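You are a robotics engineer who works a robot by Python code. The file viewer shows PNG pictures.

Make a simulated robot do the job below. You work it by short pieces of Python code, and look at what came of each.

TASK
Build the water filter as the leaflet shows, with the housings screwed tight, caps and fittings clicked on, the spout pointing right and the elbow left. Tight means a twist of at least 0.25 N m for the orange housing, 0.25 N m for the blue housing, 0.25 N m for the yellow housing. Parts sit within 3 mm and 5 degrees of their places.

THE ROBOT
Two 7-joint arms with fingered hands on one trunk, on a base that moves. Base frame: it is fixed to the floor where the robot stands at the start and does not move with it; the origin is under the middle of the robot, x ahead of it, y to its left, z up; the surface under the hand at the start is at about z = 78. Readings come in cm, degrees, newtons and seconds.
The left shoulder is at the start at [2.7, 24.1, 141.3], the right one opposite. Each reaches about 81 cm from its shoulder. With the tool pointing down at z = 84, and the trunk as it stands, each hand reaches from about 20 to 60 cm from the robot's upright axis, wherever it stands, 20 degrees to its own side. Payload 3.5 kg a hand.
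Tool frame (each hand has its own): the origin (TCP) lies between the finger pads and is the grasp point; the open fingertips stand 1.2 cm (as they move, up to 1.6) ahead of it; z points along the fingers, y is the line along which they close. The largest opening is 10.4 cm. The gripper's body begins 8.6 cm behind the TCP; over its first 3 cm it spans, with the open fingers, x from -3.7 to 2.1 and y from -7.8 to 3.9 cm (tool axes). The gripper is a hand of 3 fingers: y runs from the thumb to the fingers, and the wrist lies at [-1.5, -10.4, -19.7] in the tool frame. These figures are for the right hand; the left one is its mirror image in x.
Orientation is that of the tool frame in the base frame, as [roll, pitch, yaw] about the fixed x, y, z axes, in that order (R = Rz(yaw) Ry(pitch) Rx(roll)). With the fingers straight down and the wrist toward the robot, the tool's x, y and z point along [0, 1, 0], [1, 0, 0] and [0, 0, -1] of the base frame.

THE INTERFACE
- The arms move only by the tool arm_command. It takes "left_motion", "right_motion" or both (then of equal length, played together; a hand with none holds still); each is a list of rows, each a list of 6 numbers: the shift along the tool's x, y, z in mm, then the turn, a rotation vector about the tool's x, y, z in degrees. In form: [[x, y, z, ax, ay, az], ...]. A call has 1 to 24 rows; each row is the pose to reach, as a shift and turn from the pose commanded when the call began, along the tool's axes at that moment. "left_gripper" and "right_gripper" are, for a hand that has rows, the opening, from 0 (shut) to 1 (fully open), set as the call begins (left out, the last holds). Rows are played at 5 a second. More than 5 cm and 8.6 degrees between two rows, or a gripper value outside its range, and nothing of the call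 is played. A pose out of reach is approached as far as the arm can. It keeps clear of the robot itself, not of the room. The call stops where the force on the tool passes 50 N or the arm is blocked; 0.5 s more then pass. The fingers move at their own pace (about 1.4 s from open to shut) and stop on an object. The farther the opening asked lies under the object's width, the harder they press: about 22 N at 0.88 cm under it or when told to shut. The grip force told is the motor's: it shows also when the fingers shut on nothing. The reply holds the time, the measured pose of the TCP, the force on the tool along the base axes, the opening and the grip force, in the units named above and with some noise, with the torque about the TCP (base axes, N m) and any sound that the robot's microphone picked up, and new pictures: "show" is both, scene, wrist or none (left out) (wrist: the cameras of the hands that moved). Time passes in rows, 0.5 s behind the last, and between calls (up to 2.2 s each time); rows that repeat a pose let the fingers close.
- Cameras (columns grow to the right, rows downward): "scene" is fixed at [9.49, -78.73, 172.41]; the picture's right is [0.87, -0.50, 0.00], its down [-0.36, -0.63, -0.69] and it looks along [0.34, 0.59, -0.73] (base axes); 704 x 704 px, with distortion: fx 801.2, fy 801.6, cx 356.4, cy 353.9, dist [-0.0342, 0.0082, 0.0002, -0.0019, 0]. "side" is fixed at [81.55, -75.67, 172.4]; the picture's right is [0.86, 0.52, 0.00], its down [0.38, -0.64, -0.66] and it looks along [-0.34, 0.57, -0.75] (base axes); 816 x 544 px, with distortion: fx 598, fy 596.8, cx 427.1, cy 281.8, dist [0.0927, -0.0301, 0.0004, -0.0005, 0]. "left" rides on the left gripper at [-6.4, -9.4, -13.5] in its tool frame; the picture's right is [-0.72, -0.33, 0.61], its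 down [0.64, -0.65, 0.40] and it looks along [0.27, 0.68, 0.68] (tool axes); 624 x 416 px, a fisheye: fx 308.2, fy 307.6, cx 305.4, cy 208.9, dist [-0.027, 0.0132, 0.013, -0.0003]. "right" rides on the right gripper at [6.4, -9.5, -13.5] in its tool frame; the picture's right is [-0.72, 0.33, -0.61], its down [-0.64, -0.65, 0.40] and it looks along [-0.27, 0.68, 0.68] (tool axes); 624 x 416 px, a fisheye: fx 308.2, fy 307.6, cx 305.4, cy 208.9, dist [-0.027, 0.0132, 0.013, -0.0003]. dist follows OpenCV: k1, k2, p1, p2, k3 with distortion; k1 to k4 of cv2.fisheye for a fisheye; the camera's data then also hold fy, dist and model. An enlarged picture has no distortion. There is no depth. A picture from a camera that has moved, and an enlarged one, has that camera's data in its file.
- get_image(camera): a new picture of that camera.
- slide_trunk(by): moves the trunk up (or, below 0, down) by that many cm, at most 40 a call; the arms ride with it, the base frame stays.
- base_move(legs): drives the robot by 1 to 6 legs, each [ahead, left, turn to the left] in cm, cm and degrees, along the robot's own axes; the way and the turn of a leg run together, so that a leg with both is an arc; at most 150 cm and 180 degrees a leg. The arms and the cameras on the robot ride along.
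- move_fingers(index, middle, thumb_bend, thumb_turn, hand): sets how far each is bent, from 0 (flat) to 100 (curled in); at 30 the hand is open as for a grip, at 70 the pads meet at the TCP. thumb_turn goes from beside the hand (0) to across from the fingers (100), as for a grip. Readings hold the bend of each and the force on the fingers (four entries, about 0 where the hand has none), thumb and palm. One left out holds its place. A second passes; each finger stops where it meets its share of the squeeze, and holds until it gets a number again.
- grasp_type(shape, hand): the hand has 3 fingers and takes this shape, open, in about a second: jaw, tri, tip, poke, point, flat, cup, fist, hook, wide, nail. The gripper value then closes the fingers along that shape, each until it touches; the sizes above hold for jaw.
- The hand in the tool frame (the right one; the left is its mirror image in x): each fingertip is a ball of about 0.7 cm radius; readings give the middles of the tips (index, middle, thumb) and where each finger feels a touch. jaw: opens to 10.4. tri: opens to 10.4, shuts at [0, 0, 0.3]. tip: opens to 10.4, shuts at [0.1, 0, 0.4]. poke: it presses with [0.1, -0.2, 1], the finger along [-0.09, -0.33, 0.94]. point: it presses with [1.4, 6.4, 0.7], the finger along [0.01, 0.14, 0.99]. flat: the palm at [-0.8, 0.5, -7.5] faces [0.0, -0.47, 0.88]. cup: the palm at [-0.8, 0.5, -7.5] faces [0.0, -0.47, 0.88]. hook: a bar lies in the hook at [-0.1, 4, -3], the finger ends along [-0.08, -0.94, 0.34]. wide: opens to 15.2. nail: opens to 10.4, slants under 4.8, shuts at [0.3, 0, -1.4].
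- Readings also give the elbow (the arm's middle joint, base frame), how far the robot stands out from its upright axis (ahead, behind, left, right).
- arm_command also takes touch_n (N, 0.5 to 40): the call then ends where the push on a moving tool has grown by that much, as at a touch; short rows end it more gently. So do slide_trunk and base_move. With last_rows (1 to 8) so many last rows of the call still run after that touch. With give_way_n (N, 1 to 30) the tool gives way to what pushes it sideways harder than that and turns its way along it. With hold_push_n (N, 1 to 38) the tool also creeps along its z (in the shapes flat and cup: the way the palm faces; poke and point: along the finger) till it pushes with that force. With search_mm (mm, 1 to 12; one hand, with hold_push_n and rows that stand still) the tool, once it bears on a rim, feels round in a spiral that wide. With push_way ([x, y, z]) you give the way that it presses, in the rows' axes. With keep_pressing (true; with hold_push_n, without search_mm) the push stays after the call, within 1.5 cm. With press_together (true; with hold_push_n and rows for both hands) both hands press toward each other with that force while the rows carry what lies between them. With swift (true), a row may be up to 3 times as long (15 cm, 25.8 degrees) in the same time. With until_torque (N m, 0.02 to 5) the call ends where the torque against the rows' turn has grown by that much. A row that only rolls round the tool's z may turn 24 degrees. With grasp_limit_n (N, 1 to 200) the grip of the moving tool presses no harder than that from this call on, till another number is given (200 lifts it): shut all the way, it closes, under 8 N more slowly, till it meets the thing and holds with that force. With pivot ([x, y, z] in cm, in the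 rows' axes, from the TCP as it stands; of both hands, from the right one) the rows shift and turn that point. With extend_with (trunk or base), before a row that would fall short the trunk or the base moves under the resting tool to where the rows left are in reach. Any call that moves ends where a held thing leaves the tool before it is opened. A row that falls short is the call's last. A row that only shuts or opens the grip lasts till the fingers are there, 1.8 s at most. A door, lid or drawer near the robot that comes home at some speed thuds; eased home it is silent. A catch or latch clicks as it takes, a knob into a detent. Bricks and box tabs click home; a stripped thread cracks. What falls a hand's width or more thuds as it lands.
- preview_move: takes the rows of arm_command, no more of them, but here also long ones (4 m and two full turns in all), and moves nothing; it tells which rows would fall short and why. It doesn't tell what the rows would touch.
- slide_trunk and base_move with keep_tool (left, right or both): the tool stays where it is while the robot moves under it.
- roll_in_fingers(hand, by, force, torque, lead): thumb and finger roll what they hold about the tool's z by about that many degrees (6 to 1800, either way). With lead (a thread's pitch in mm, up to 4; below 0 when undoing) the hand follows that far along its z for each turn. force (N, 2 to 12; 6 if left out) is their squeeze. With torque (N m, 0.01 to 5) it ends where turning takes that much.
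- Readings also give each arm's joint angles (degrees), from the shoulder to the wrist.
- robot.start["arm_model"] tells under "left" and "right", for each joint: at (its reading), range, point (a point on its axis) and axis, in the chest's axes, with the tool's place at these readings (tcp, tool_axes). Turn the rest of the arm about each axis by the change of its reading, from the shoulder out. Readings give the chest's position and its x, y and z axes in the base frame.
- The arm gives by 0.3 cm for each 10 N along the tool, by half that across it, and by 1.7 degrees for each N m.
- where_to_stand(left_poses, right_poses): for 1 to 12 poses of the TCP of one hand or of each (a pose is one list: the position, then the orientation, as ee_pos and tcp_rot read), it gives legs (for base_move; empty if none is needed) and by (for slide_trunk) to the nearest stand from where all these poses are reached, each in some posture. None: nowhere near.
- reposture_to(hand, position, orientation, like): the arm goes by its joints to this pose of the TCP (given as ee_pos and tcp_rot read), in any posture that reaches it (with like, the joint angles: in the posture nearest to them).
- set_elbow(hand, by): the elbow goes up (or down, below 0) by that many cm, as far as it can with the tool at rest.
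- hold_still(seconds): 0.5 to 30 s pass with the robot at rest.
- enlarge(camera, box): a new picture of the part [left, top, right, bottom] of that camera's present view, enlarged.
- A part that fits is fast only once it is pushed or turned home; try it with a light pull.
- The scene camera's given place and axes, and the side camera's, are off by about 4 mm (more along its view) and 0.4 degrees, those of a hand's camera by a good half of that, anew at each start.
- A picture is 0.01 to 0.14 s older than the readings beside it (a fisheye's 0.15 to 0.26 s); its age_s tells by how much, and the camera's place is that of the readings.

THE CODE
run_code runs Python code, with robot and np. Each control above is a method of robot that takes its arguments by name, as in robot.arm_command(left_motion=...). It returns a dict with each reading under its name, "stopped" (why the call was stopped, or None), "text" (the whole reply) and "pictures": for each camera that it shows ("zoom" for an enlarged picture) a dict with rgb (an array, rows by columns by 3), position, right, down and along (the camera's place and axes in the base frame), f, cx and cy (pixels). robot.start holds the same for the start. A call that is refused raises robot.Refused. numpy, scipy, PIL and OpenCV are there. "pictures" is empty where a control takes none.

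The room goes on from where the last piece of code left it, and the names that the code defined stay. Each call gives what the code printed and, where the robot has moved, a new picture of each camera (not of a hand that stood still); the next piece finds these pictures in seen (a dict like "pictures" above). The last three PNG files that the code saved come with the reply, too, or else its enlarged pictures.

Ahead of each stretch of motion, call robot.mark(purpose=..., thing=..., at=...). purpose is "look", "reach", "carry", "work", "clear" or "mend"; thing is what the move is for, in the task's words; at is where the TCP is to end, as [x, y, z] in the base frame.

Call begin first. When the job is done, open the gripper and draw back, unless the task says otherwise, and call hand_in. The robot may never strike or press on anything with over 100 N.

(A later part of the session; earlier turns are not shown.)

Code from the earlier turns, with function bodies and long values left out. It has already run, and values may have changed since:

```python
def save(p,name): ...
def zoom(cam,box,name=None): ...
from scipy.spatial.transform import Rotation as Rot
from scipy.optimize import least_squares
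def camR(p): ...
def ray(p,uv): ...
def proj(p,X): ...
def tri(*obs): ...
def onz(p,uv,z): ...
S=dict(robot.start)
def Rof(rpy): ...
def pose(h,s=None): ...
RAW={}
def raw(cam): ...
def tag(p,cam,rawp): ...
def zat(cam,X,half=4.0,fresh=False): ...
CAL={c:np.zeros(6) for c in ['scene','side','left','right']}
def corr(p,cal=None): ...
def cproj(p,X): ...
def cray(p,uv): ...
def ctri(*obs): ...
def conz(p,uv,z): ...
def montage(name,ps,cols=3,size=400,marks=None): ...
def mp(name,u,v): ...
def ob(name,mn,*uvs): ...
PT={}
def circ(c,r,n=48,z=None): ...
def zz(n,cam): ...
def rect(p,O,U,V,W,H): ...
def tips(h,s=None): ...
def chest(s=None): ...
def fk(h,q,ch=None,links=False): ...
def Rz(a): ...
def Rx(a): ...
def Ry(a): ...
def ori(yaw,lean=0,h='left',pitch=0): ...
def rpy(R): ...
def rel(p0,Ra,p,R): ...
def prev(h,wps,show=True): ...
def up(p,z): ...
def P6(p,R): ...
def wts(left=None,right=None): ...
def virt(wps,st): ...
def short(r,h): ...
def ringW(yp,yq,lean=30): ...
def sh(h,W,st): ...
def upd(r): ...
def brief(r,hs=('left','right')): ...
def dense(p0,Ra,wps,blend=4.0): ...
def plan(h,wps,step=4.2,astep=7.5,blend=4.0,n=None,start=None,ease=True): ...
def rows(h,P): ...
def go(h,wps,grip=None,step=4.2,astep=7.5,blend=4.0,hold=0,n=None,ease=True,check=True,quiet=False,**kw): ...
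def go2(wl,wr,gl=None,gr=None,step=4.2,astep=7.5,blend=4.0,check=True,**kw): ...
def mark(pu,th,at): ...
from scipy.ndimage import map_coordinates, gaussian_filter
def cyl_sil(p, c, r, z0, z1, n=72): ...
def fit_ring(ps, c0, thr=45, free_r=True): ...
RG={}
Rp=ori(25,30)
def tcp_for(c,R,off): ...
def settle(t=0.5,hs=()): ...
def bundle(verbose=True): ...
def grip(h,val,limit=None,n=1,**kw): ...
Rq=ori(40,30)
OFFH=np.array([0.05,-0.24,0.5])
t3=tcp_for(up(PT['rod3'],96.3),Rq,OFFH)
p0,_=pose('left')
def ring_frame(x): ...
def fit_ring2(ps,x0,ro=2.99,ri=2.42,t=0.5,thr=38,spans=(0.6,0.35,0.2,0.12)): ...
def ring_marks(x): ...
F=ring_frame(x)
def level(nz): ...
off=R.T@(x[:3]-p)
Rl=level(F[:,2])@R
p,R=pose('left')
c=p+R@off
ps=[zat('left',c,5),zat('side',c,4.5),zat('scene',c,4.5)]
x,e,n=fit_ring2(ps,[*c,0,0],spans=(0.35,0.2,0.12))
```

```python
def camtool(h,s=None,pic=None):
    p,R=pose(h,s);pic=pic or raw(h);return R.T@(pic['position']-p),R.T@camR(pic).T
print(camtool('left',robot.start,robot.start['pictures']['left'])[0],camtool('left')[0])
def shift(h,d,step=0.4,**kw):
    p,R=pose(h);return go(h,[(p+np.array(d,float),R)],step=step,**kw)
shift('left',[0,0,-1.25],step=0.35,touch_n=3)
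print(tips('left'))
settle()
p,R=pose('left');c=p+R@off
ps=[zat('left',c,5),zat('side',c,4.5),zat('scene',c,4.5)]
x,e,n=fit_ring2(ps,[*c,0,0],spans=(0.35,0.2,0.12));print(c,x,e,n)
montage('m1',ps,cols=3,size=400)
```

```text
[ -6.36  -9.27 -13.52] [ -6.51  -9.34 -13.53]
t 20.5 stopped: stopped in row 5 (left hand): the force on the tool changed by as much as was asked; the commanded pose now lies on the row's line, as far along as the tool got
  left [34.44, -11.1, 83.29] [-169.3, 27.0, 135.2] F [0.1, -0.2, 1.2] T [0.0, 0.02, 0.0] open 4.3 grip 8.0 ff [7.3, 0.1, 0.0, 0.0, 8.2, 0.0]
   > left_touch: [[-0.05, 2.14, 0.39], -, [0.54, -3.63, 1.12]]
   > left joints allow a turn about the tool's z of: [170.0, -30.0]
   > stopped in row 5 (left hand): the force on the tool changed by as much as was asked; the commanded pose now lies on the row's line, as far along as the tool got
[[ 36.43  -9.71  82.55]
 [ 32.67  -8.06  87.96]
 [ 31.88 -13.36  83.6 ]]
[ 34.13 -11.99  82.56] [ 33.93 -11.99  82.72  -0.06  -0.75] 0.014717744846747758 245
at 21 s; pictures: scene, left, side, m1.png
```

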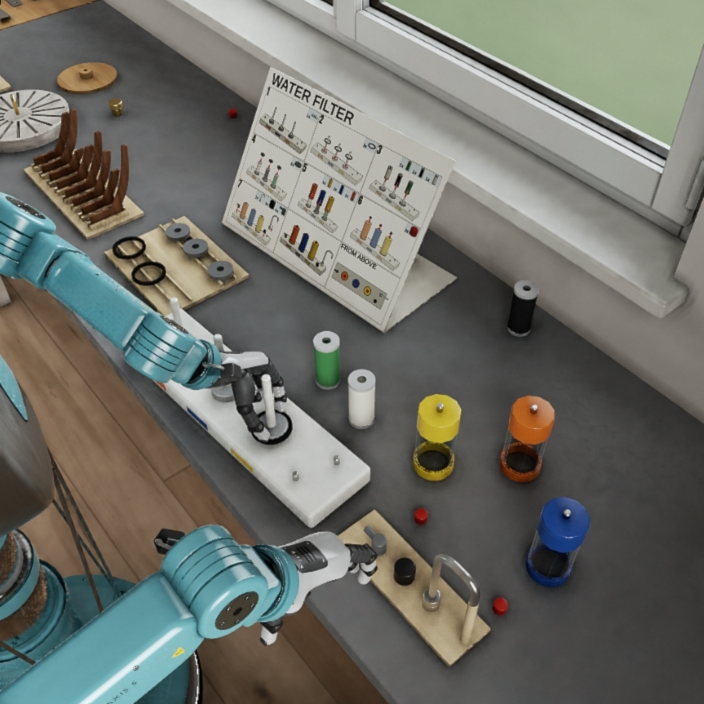

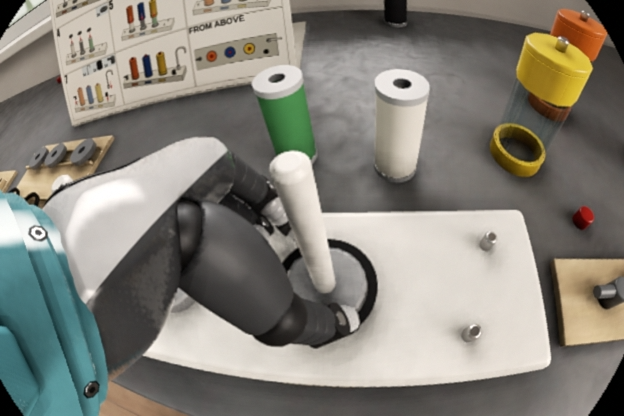

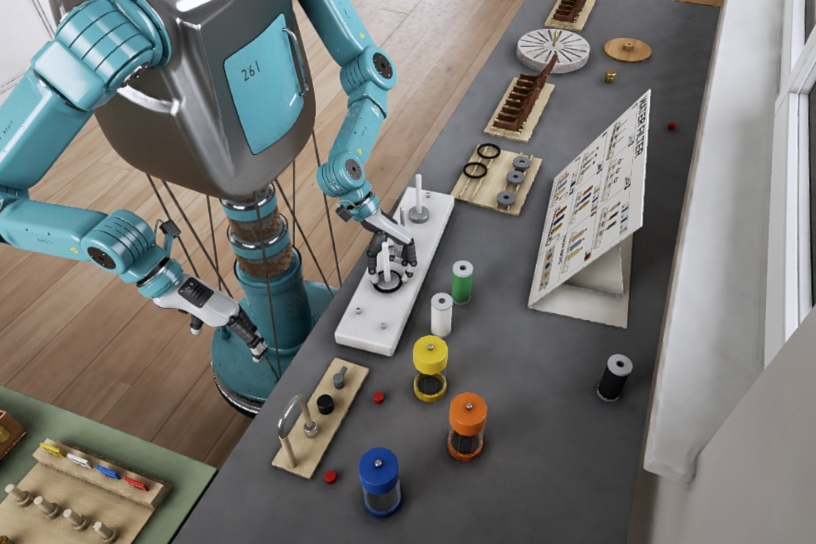

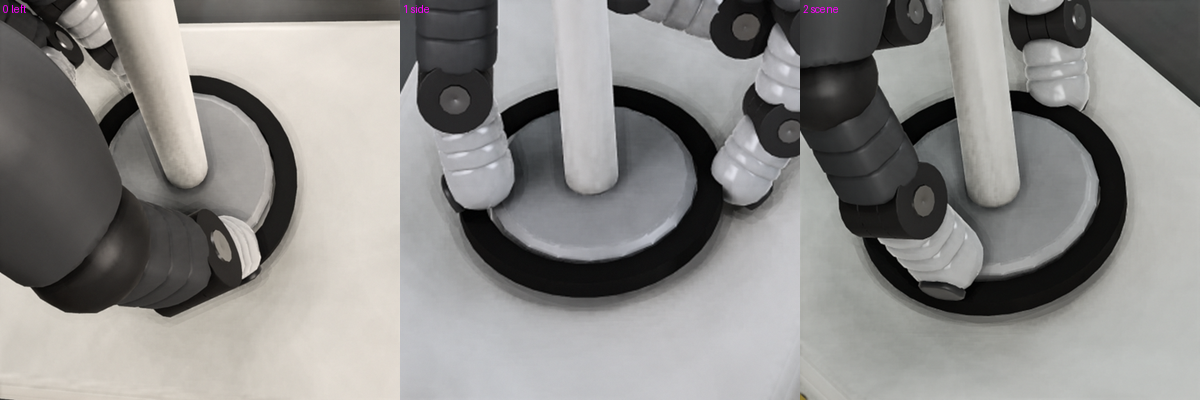

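```python
mark('clear','first sealing ring',pose('left')[0]+[0,0,0.4])
shift('left',[0,0,0.3],step=0.12,grip=0.70,hold=1,ease=False)
for i in range(4):
    settle();q=RAW['left'];print(np.round(q['position'],3).tolist(),np.round(q['along'],4).tolist(),S['left_ee_pos'],S['left_tcp_rot'],camtool('left',pic=q)[0],np.round(RAW['right']['position'],3).tolist(),S['right_ee_pos'])
c=up(PT['rod3'],82.1)
ps=[zat('left',c,5),zat('side',c,4.5),zat('scene',c,4.5)]
x,e,n=fit_ring2(ps,[*c,0,0],spans=(0.35,0.2,0.12));print(c,x,e,n)
montage('m1',ps,cols=3,size=400)
```

```text
t 22.2 stopped: None
  left [34.58, -11.01, 83.54] [-169.3, 27.0, 135.2] F [0.7, 0.8, 0.1] T [-0.01, 0.03, -0.02] open 7.24 grip 0.0 ff [0.0, 0.0, 0.0, 0.0, 0.0, 0.1]
   > left joints allow a turn about the tool's z of: [170.0, -30.0]
[29.22, -15.12, 99.82] [0.471, 0.3032, -0.8284] [34.57, -11.03, 83.54] [-169.3, 27.0, 135.2] [ -6.58  -9.33 -13.42] [14.56, -38.46, 106.84] [24.84, -43.07, 93.11]
[29.22, -15.13, 99.83] [0.471, 0.3031, -0.8284] [34.57, -11.04, 83.55] [-169.3, 27.0, 135.2] [ -6.58  -9.33 -13.42] [14.56, -38.46, 106.84] [24.84, -43.07, 93.11]
[29.22, -15.12, 99.83] [0.471, 0.3032, -0.8284] [34.58, -11.03, 83.55] [-169.3, 27.0, 135.2] [ -6.57  -9.33 -13.42] [14.56, -38.46, 106.84] [24.84, -43.07, 93.11]
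[29.22, -15.12, 99.82] [0.4709, 0.3033, -0.8284] [34.58, -11.03, 83.54] [-169.3, 27.0, 135.2] [ -6.57  -9.33 -13.42] [14.56, -38.46, 106.84] [24.84, -43.07, 93.11]
[ 33.98 -11.95  82.1 ] [ 33.98 -11.96  82.06  -0.3   -0.01] 0.009643528207695817 250
at 24 s; pictures: scene, left, side, m1.png
```

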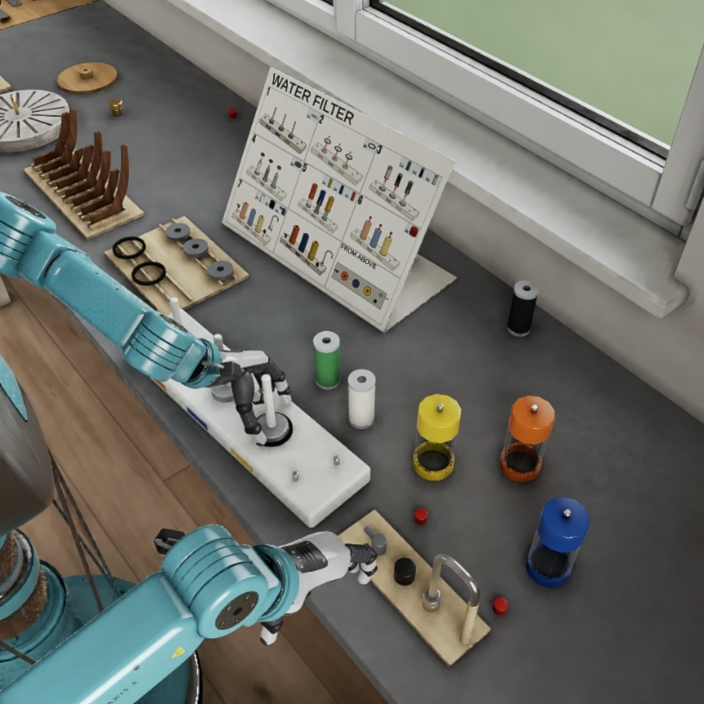

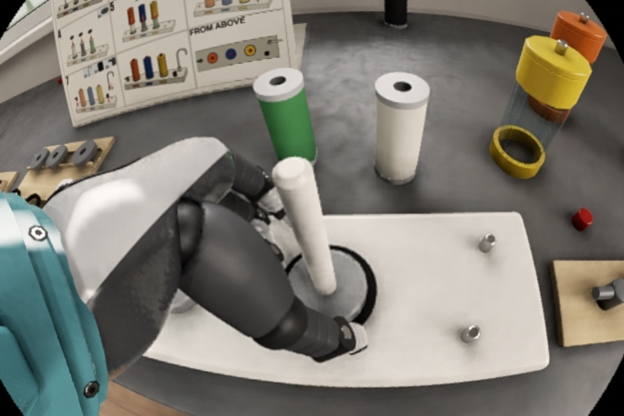

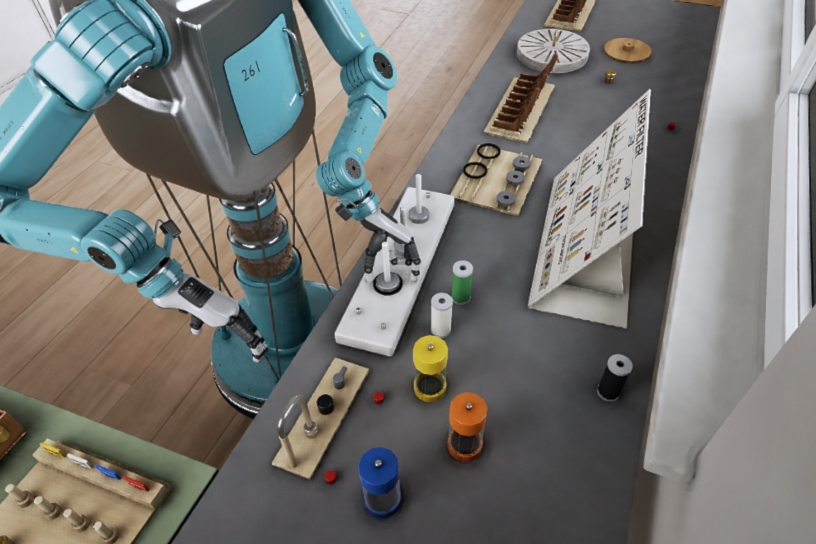

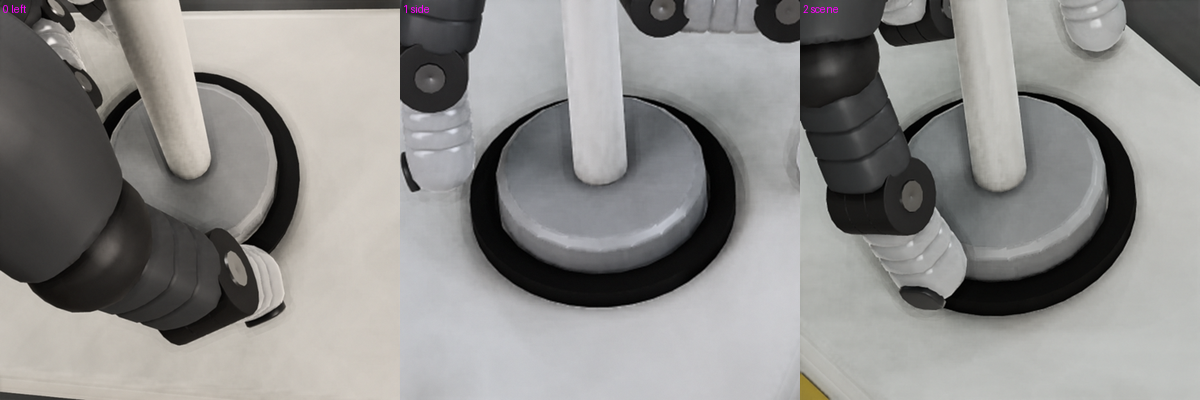

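```python
MT={'left':[],'right':[]};MT0={'left':np.array([-6.4,-9.4,-13.5]),'right':np.array([6.4,-9.5,-13.5])}
pose_read=lambda h,s=None:(np.array((s or S)[h+'_ee_pos'],float),Rof((s or S)[h+'_tcp_rot']))
def addmt(h,s,pic):
    p,R=pose_read(h,s);t=R.T@(pic['position']-p)
    if not MT[h] or np.linalg.norm(MT[h][-1][0]-t)>0.03: MT[h].append((t,R.T@camR(pic).T))
for h in MT:
    addmt(h,robot.start,robot.start['pictures'][h]);addmt(h,S,raw(h))
def pose(h,s=None):
    if s is not None: return pose_read(h,s)
    pic=RAW.get(h) or raw(h);addmt(h,S,pic)
    t=(MT0[h]*8+sum(m[0] for m in MT[h]))/(8+len(MT[h]));Rm=Rot.from_matrix(np.array([m[1] for m in MT[h]])).mean().as_matrix()
    U_,_,Vt=np.linalg.svd(camR(pic).T);R=U_@Vt@Rm.T
    return np.array(pic['position'])-R@t,R
def tips(h,s=None):
    p,R=pose(h,s); return p+np.array((s or S)[h+'_fingertips'])@R.T
print(pose('left')[0],rpy(pose('left')[1]),pose('right')[0],rpy(pose('right')[1]))
OFFR=[0.0,0,0.28]
g=tcp_for(RG['ring_mid'],Rp,OFFR)
p0,Ra=pose('left')
mark('reach','second sealing ring',g)
go('left',[(up(p0,98.5),Ra,3.5),(up(g,98)+[0,-6,0],Rp,8),(g+[0,0,2.2],Rp)],grip=0.72,hold=1)
print(g,pose('left')[0])
go('left',[(g,Rp)],step=0.9,touch_n=4)
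print(g,pose('left')[0],tips('left'))
if S['stopped'] is None:
    grip('left',0.3,5.5)
    print(S['left_fingertips'],tips('left'))
for cam in CAL: raw(cam)
c=RG['ring_mid']
montage('m1',[zat('left',c,5),zat('side',c+[0,0,1],5),zat('scene',c+[0,0,1],5)],cols=3,size=440)
```

```text
[ 34.73 -11.12  83.55] [-169.3442126881817, 27.003862006577645, 135.21341520853179] [ 25.02 -43.11  93.34] [179.93627033151935, 0.04847692722949939, 100.00464851863651]
t 28.2 stopped: None
  left [30.56, 31.72, 82.23] [-180.0, 30.1, 115.0] F [0.3, -0.4, 0.2] T [-0.01, 0.02, 0.02] open 7.51 grip 0.1 ff [0.0, 0.1, 0.1, 0.0, 0.1, 0.0]
   > left joints allow a turn about the tool's z of: [110.0, -170.0]
[30.6  31.67 80.14] [30.56 31.71 82.19]
t 29.4 stopped: None
  left [30.68, 31.7, 80.19] [-179.9, 30.2, 115.1] F [-0.5, 0.3, 0.5] T [-0.01, 0.01, 0.01] open 7.51 grip 0.1 ff [0.0, 0.0, 0.1, 0.0, 0.0, 0.1]
   > left joints allow a turn about the tool's z of: [90.0, -160.0]
[30.6  31.67 80.14] [30.56 31.57 80.24] [[34.62 33.3  79.84]
 [28.82 34.3  83.75]
 [26.51 29.55 79.95]]
t 30.7 stopped: None
  left [30.67, 31.73, 80.21] [-179.9, 30.1, 115.2] F [-0.6, 0.0, -0.4] T [0.0, 0.01, -0.02] open 5.44 grip 5.5 ff [5.1, 0.0, 0.0, 0.0, 5.0, 0.1]
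   > left_mean force: [-0.08, 0.14, -0.06]
   > left_touch: [[0.02, 2.79, 0.37], -, [-0.01, -3.05, 0.31]]
   > right_mean force: [0.14, 0.14, 0.09]
   > left joints allow a turn about the tool's z of: [90.0, -160.0]
[[-0.01, 3.22, 0.39], [0.93, -0.27, -5.23], [0.05, -3.7, 0.3]] [[33.55 32.78 79.93]
 [28.86 34.6  84.32]
 [27.25 29.94 79.99]]
at 31 s; pictures: scene, left, side, m1.png
```

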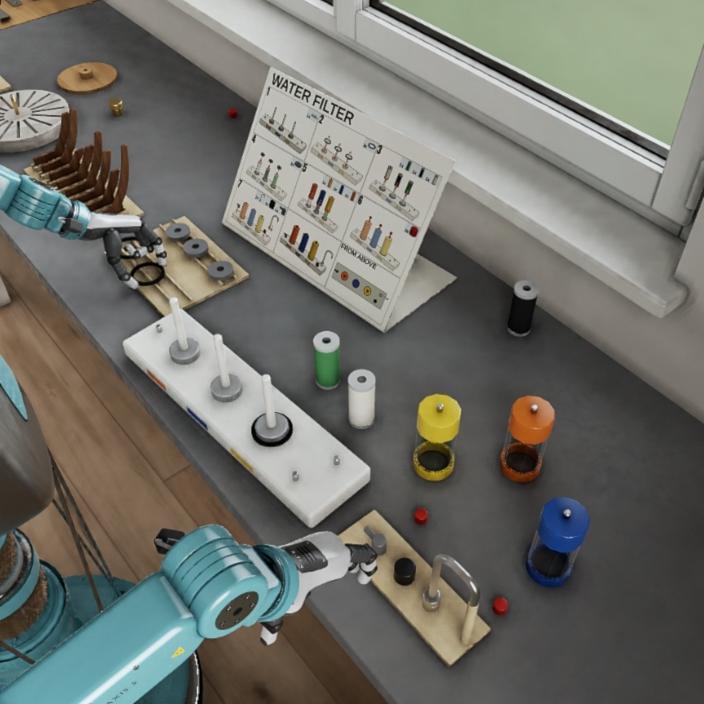

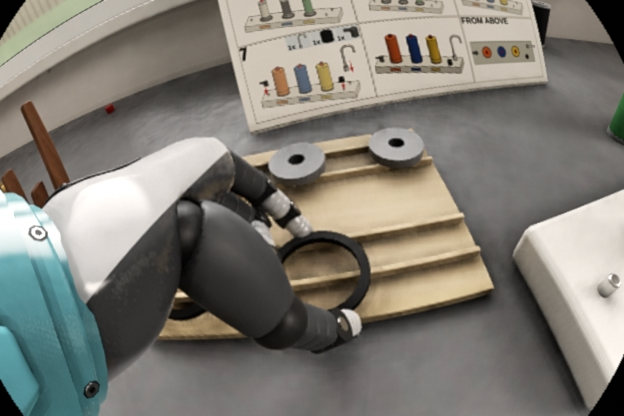

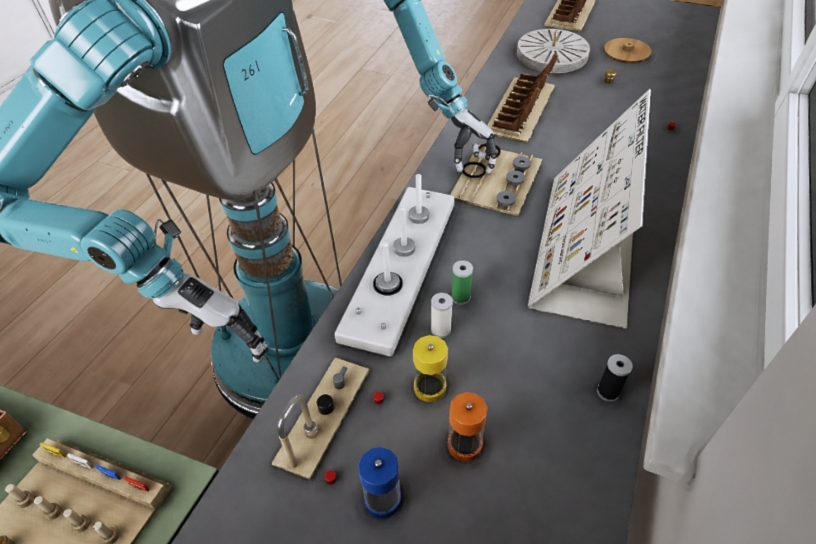

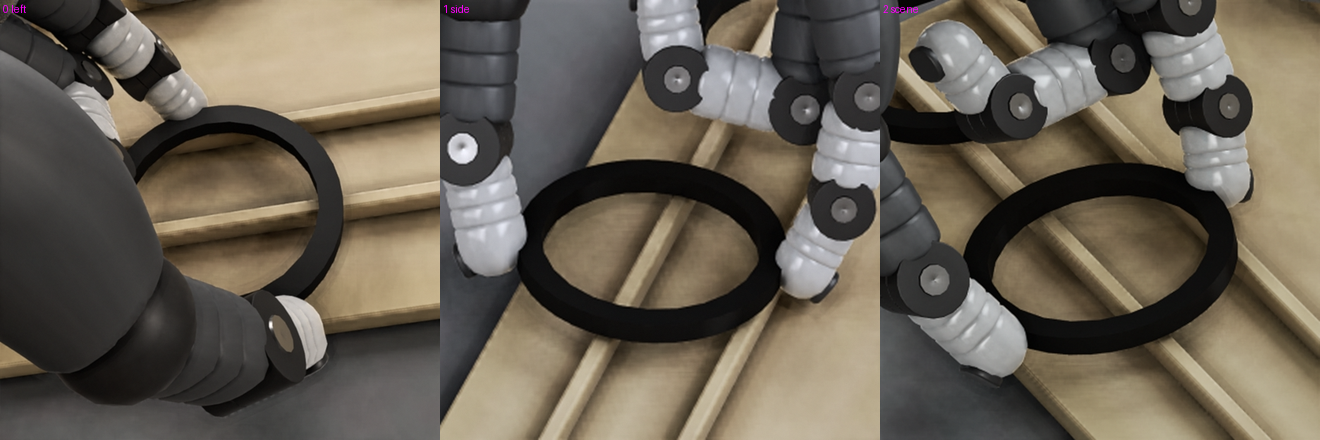

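```python
def meas_ring(c,tilt=(0,0),spans=(0.5,0.3,0.2,0.12),cams=('left','side','scene')):
    for cam in CAL: raw(cam)
    ps=[zat(cam,c,5 if cam=='left' else 4.5) for cam in cams]
    x,e,n=fit_ring2(ps,[*c,*tilt],spans=spans);p,R=pose('left');F=ring_frame(x)
    print('ring',x,round(e,3),n,'tool',R.T@(x[:3]-p),R.T@F[:,2])
    montage('m1',ps,cols=3,size=400,marks=ring_marks(x))
    return x,R.T@(x[:3]-p),R.T@F[:,2]
x,off,nz=meas_ring(RG['ring_mid']+[-.15,-.1,0.2])
```

```text
ring [30.42 31.43 80.   -0.62 -0.18] 0.012 385 tool [ 0.05 -0.19  0.28] [-0.49  0.   -0.87]
at 31 s; pictures: m1.png
```

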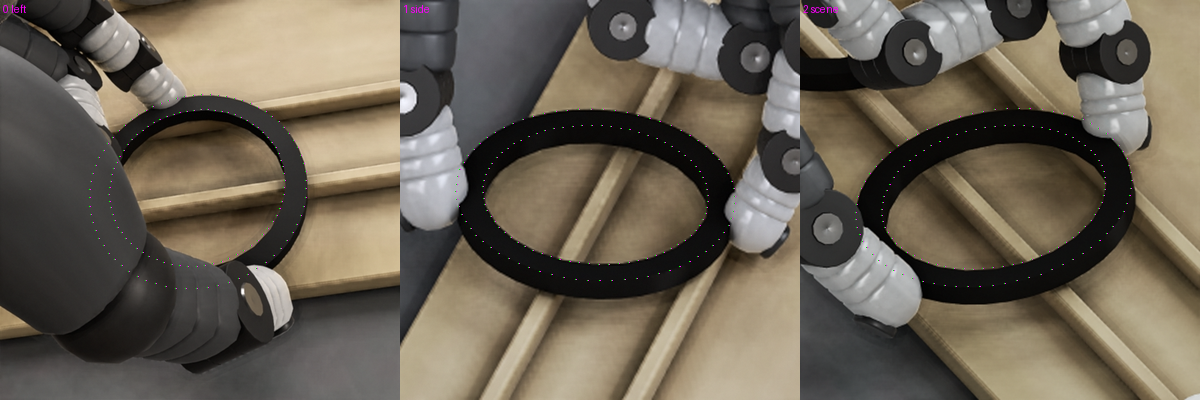

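```python
def carry_ring(rod,off,name):
    p0,Ra=pose('left')
    t=tcp_for(up(PT[rod],96.0),Rq,off)
    mark('carry',name,tcp_for(up(PT[rod],82.7),Rq,off))
    d=(t-p0);d[2]=0;d/=np.linalg.norm(d)
    go('left',[(p0+[0,0,3],Ra,1.5),(up(p0,98.5)+d*3,Ra,8),(t-d*3+[0,0,1.5],Rq,3),(t,Rq)])
    assert S['left_opening']>5.0 and S['left_grasp_force']>3
    go('left',[(tcp_for(up(PT[rod],93),Rq,off),Rq),(tcp_for(up(PT[rod],83.9),Rq,off),Rq)],step=2.4,hold=1)
    p,R=pose('left');print(p+R@off,PT[rod])
    return meas_ring(p+R@off)
x,off,nz=carry_ring('rod2',off,'second sealing ring onto the middle boss')
```

```text
t 33.9 stopped: None
  left [31.42, -1.54, 96.08] [-179.9, 29.9, 130.0] F [0.2, 0.2, 0.2] T [-0.02, 0.04, 0.0] open 5.43 grip 5.3 ff [4.9, 0.0, 0.0, 0.0, 4.8, 0.0]
   > left_touch: [[0.04, 2.78, 0.34], -, [-0.01, -3.12, 0.26]]
   > left joints allow a turn about the tool's z of: [360.0, -50.0]
t 35.7 stopped: None
  left [31.65, -1.5, 84.33] [179.8, 30.3, 130.0] F [0.1, -0.4, 0.4] T [0.02, -0.01, 0.02] open 5.43 grip 5.6 ff [4.9, 0.0, 0.0, 0.0, 4.9, 0.0]
   > left_touch: [[-0.01, 2.77, 0.38], -, [0.01, -3.15, 0.26]]
   > left joints allow a turn about the tool's z of: [100.0, -90.0]
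[31.59 -1.83 84.05] [31.41 -1.85 93.37]
ring [31.5  -1.89 84.16 -0.39 -0.91] 0.007 329 tool [ 0.01 -0.31  0.18] [-0.49 -0.01 -0.87]
at 36 s; pictures: scene, left, side, m1.png
```

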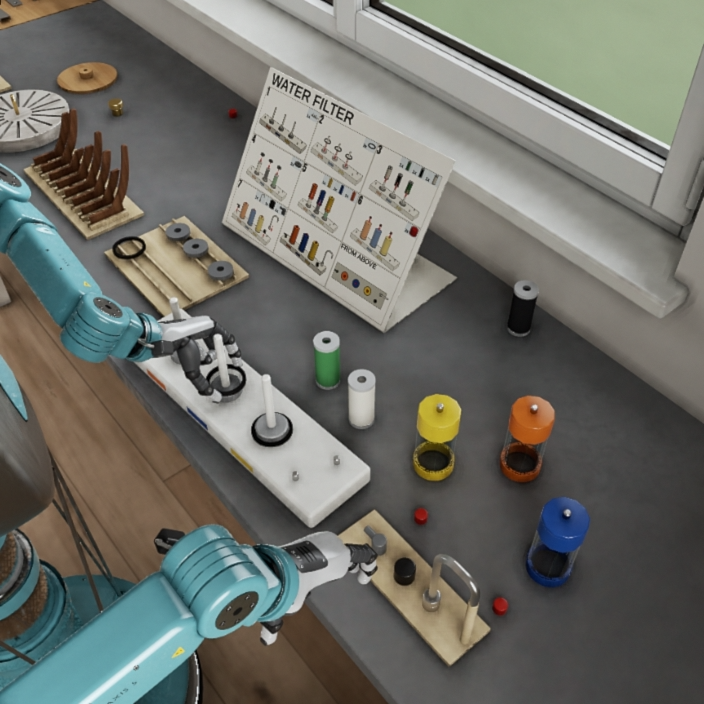

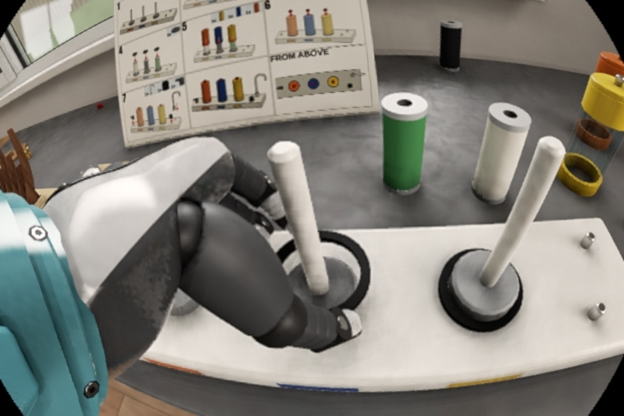

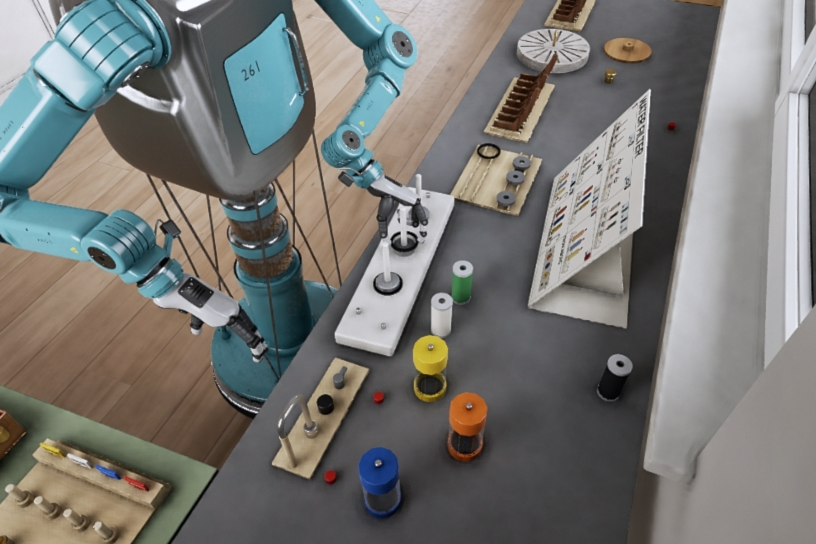

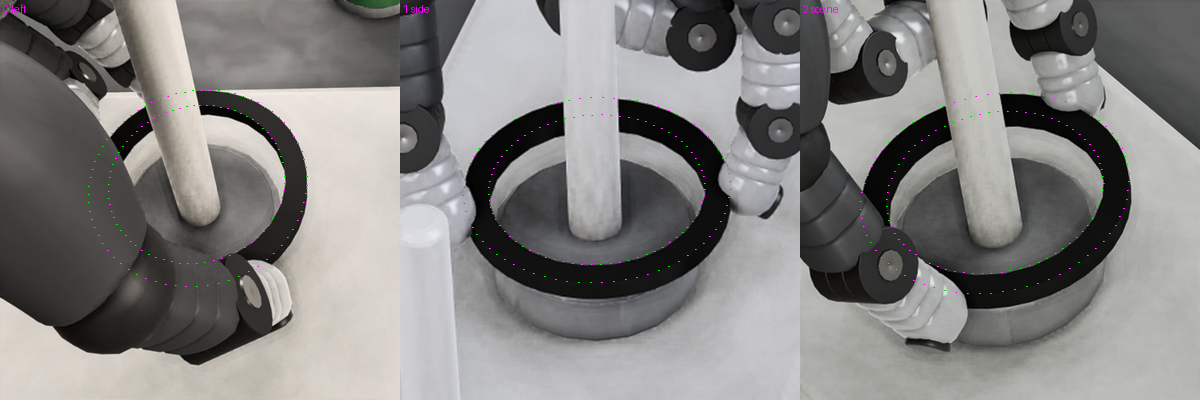

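```python
def seat_ring(rod,x,name):
    p,R=pose('left');d=up(PT[rod],x[2])-x[:3]
    go('left',[(p+d+[0,0,83.55-x[2]],R,0.2),(p+d+[0,0,82.55-x[2]],R)],step=0.35,touch_n=3)
    p2,R2=pose('left');c=x[:3]+p2-p;print(c,tips('left'))
    if c[2]<82.95:
        mark('clear',name,p2+[0,0,.3])
        shift('left',[0,0,0.25],step=0.12,grip=0.70,hold=2,ease=False)
        meas_ring(up(PT[rod],82.06))
    else: meas_ring(c)
seat_ring('rod2',x,'second sealing ring')
```

```text
t 37.5 stopped: stopped in row 6 (left hand): the force on the tool changed by as much as was asked; the commanded pose now lies on the row's line, as far along as the tool got
  left [31.25, -1.45, 82.87] [179.9, 30.3, 130.0] F [-0.7, -0.3, 0.7] T [0.01, -0.01, 0.0] open 5.43 grip 6.1 ff [4.9, 0.1, 0.0, 0.0, 5.9, 0.0]
   > left_touch: [[0.04, 2.82, 0.41], -, [0.03, -3.21, 0.38]]
   > left joints allow a turn about the tool's z of: [140.0, -90.0]
   > stopped in row 6 (left hand): the force on the tool changed by as much as was asked; the commanded pose now lies on the row's line, as far along as the tool got
[31.19 -1.75 82.73] [[33.97  0.42 82.56]
 [28.85  1.16 87.48]
 [28.6  -3.95 82.61]]
t 39.5 stopped: None
  left [31.52, -1.62, 83.07] [179.8, 30.3, 130.0] F [-0.5, -0.6, 0.1] T [0.04, 0.0, 0.01] open 7.35 grip 0.0 ff [0.0, 0.0, 0.1, 0.0, 0.0, 0.0]
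   > left_mean force: [-0.14, -0.29, 0.41]
   > right_mean force: [0.35, 0.06, -0.24]
   > left joints allow a turn about the tool's z of: [140.0, -90.0]
ring [31.35 -1.83 82.04 -0.26 -0.18] 0.01 262 tool [ 0.48 -0.21  0.96] [-0.5   0.   -0.87]
at 40 s; pictures: scene, left, side, m1.png
```

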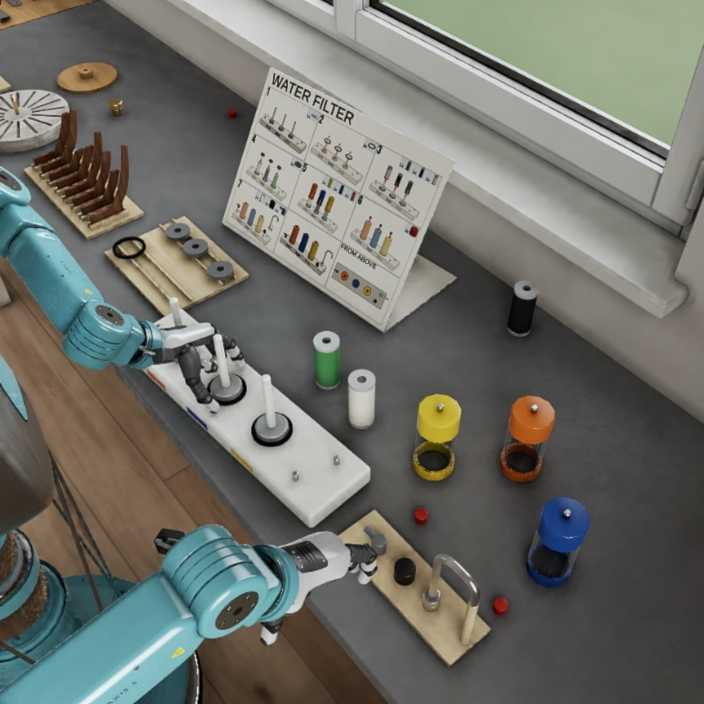

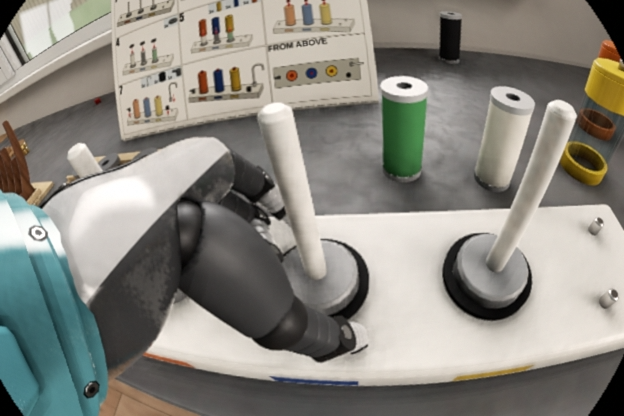

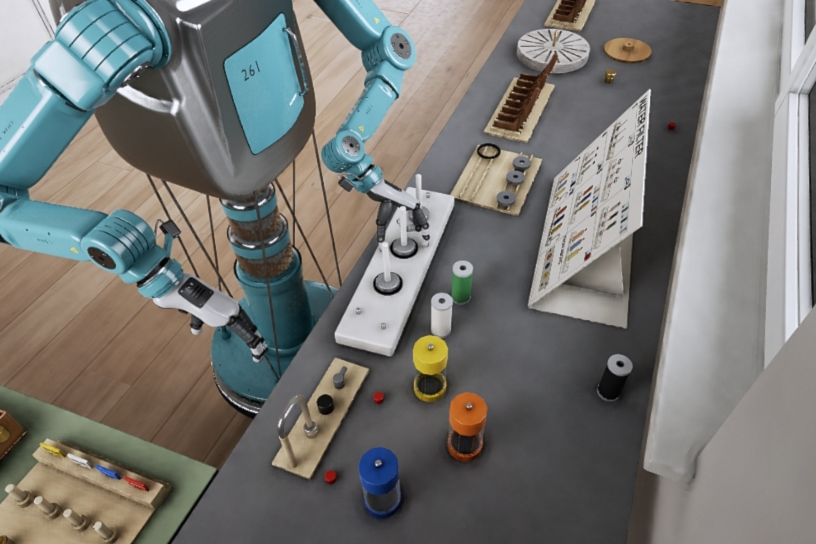

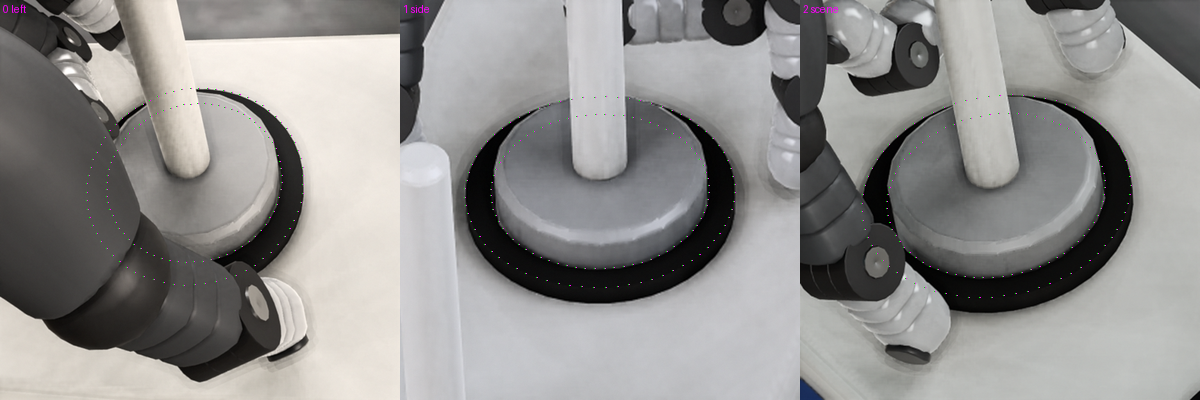

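```python
pose_cam=pose
EST={}
def meas(h):
    a,Ra=pose_cam(h);b,Rb=pose_read(h)
    return (a+b)/2,Rot.from_matrix(np.array([Ra,Rb])).mean().as_matrix()
def pose(h,s=None):
    if s is not None: return pose_read(h,s)
    if h not in EST: EST[h]=(*meas(h),0.06**2)
    return EST[h][0].copy(),EST[h][1].copy()
def upd(r):
    old={h:np.array(S[h+'_ee_pos']) for h in ('left','right')}
    for k,v in r.items():
        if k not in('pictures','text'): S[k]=v
    RAW.pop('left',None);RAW.pop('right',None)
    for h in old:
        if np.linalg.norm(old[h]-S[h+'_ee_pos'])>0.05: EST.pop(h,None)
    return r
def cmd(quiet=False,**a):
    hs=[h for h in('left','right') if h+'_motion' in a];pre={}
    for h in hs:
        p,R=pose(h);w=np.array(a[h+'_motion'][-1],float)
        pre[h]=(p+R@w[:3]/10,R@Rot.from_rotvec(w[3:],degrees=True).as_matrix(),EST[h][2]+(0.025+0.0003*np.linalg.norm(w[:3])+0.002*np.linalg.norm(w[3:]))**2)
    r=robot.arm_command(**a)
    upd(r) if quiet else brief(r,hs)
    if r['stopped'] is None and not any(k in a for k in('hold_push_n','give_way_n','pivot')):
        for h in hs:
            m,Rm=meas(h);p,R,v=pre[h]
            if np.linalg.norm(m-p)<0.35:
                k=v/(v+0.06**2);EST[h]=(p+k*(m-p),Rm,(1-k)*v)
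    return r
def go(h,wps,grip=None,step=4.2,astep=7.5,blend=4.0,hold=0,n=None,ease=True,check=True,quiet=False,**kw):
    P=plan(h,wps,step,astep,blend,n,ease=ease);P=P+[P[-1]]*hold
    assert len(P)<=24,len(P)
    a={h+'_motion':rows(h,P)}
    if check:
        t=short(robot.preview_move(**a),h)
        if t!='ok': print('PREVIEW',t);raise RuntimeError('would fall short')
    if grip is not None: a[h+'_gripper']=float(grip)
    return cmd(quiet=quiet,**a,**kw)
def grip(h,val,limit=None,n=1,**kw):
    a={h+'_motion':[[0]*6]*n,h+'_gripper':float(val)}
    if limit: a['grasp_limit_n']=limit
    return cmd(**a,**kw)
def brief(r,hs=('left','right')):
    upd(r)
    print('t',r.get('t'),'stopped:',r.get('stopped'))
    for h in hs:
        print(' ',h,r[h+'_ee_pos'],r[h+'_tcp_rot'],'F',r[h+'_contact_force'],'T',r[h+'_wrist_torque'],'open',r[h+'_opening'],'grip',r[h+'_grasp_force'],'ff',r[h+'_finger forces'])
    known=('left_','right_','t:','trunk travel','robot x','stands out','chest ','stopped in','left joints allow','right joints allow')
    for l in r['text'].split('\n'):
        if l.strip() and (not l.startswith(known) or (any(l.startswith(h) for h in hs) and ('mean' in l or 'touch' in l))): print('   >',l)
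    return r
g=tcp_for(RG['ring_far'],Rp,OFFR)
p0,Ra=pose('left')
mark('reach','third sealing ring',g)
go('left',[(up(p0,98.5),Ra,3.5),(up(g,98)+[0,-6,0],Rp,8),(g+[0,0,2.2],Rp)],grip=0.72)
go('left',[(g,Rp)],step=0.9,touch_n=4)
print(g,pose('left')[0],tips('left'))
assert S['stopped'] is None
grip('left',0.3,5.5)
x,off,nz=meas_ring(RG['ring_far']+[-.15,-.1,0.1])
```

```text
t 43.4 stopped: None
  left [29.93, 40.22, 82.53] [180.0, 29.8, 115.0] F [0.4, 0.1, 0.5] T [0.01, 0.04, 0.05] open 7.52 grip 0.1 ff [0.0, 0.1, 0.0, 0.0, 0.0, 0.0]
t 44.8 stopped: None
  left [29.8, 40.31, 80.05] [179.8, 30.2, 115.0] F [-0.4, -0.3, 0.1] T [-0.01, -0.01, 0.0] open 7.52 grip 0.1 ff [0.1, 0.0, 0.0, 0.0, 0.1, 0.0]
[29.89 40.21 80.14] [29.82 40.23 80.11] [[33.88 41.99 79.77]
 [28.11 42.98 83.85]
 [25.79 38.22 79.79]]
t 46.1 stopped: None
  left [29.8, 40.31, 80.05] [179.8, 30.1, 115.0] F [0.4, -0.1, 0.2] T [-0.02, 0.01, 0.0] open 5.4 grip 6.2 ff [5.2, 0.0, 0.0, 0.1, 5.2, 0.0]
   > left_mean force: [-0.17, 0.23, 0.09]
   > left_touch: [[0.14, 2.73, 0.3], -, [-0.07, -3.06, 0.35]]
ring [29.62 40.03 79.95 -0.26 -0.1 ] 0.012 385 tool [-0.02 -0.25  0.19] [-0.5   0.   -0.87]
at 46 s; pictures: scene, left, side, m1.png
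```

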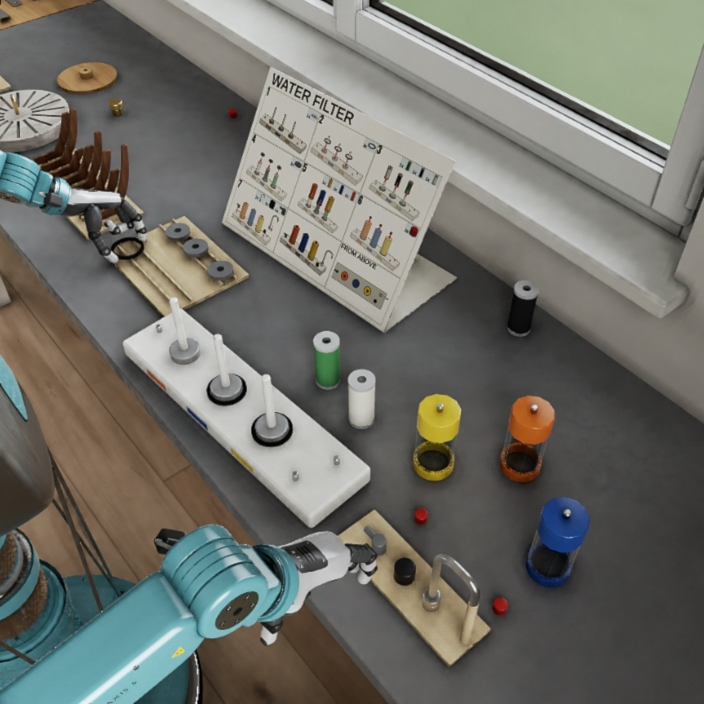

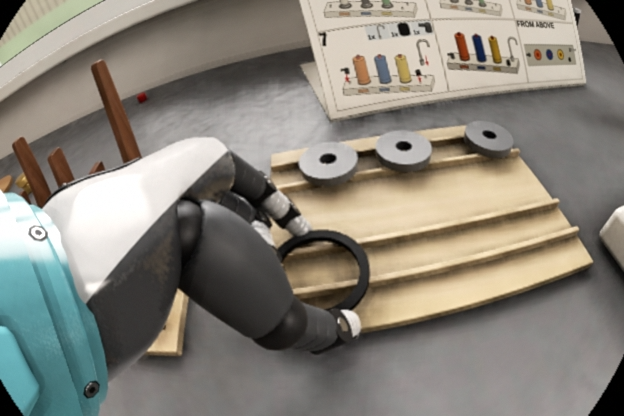

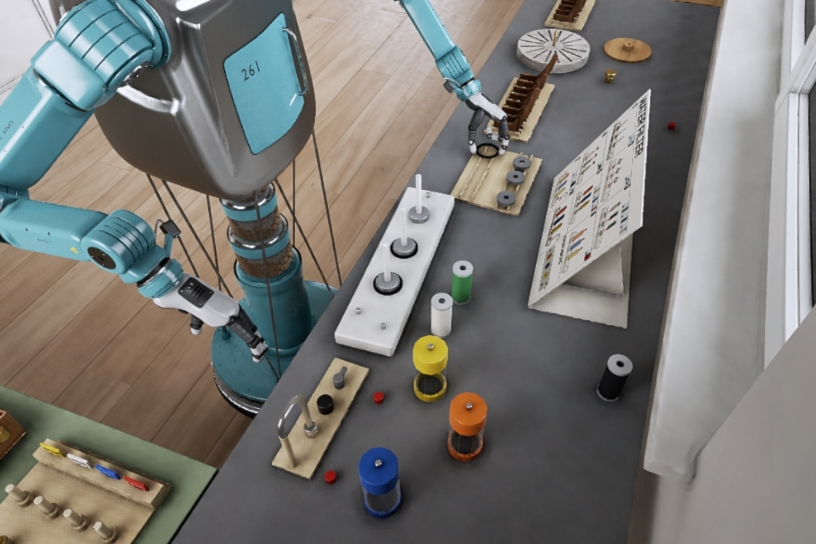

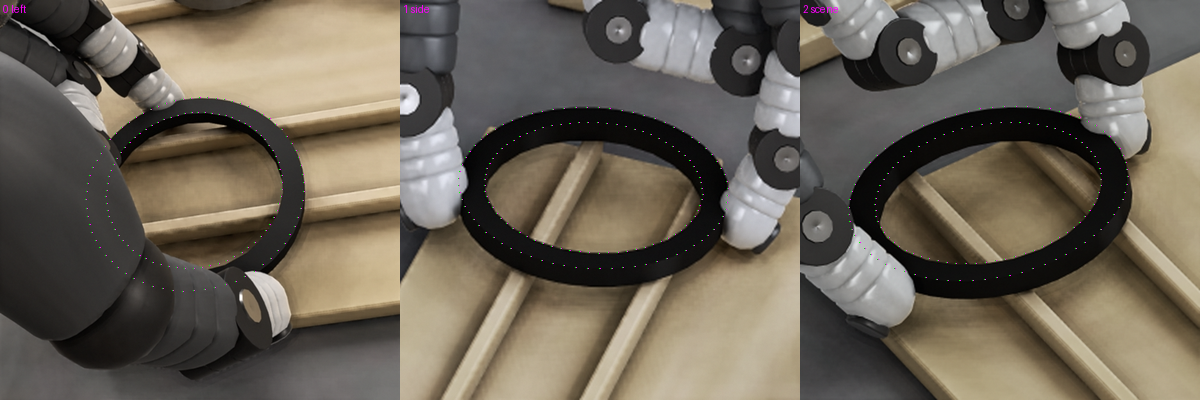

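```python
x,off,nz=carry_ring('rod1',off,'third sealing ring onto the left boss')
assert abs(x[3])<3 and abs(x[4])<3 and np.linalg.norm(x[:2]-PT['rod1'][:2])<0.4
seat_ring('rod1',x,'third sealing ring')
```

```text
t 49.2 stopped: None
  left [28.92, 8.58, 96.05] [-179.8, 30.0, 130.0] F [0.0, 0.1, -0.3] T [-0.02, -0.03, -0.03] open 5.4 grip 5.8 ff [5.0, 0.1, 0.0, 0.1, 4.9, 0.1]
   > left_touch: [[0.07, 2.86, 0.35], -, [0.0, -3.11, 0.27]]
t 51.0 stopped: None
  left [28.8, 8.76, 84.05] [-179.7, 30.0, 130.0] F [-0.2, -0.4, -0.7] T [0.01, 0.01, -0.03] open 5.36 grip 5.5 ff [5.0, 0.0, 0.0, 0.0, 4.9, 0.0]
   > left_touch: [[0.08, 2.86, 0.25], -, [-0.05, -3.07, 0.34]]
[28.75  8.41 83.88] [28.77  8.35 93.36]
ring [28.59  8.39 83.97 -0.52  0.24] 0.009 322 tool [ 0.01 -0.38  0.08] [-0.5   0.01 -0.87]
t 53.0 stopped: stopped in row 6 (left hand): the force on the tool changed by as much as was asked; the commanded pose now lies on the row's line, as far along as the tool got
  left [29.01, 8.59, 82.76] [-179.7, 30.0, 130.0] F [0.0, 0.7, 0.1] T [0.0, -0.03, 0.03] open 5.36 grip 5.0 ff [5.9, 0.0, 0.1, 0.1, 5.2, 0.0]
   > left_touch: [[0.12, 2.87, 0.39], -, [-0.07, -3.12, 0.31]]
[28.72  8.33 82.75] [[31.54 10.5  82.48]
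 [26.54 11.3  87.4 ]
 [26.25  6.15 82.61]]
t 55.1 stopped: None
  left [28.85, 8.63, 83.07] [-179.6, 30.0, 130.1] F [0.2, 0.0, -0.2] T [0.01, -0.02, 0.03] open 7.06 grip 0.0 ff [0.0, 0.0, 0.0, 0.1, 0.0, 0.0]
   > left_mean force: [0.11, 0.02, 0.12]
ring [28.81  8.33 82.   -0.2  -0.55] 0.015 258 tool [ 0.44 -0.28  1.01] [-0.49 -0.01 -0.87]
at 55 s; pictures: scene, left, side, m1.png
```

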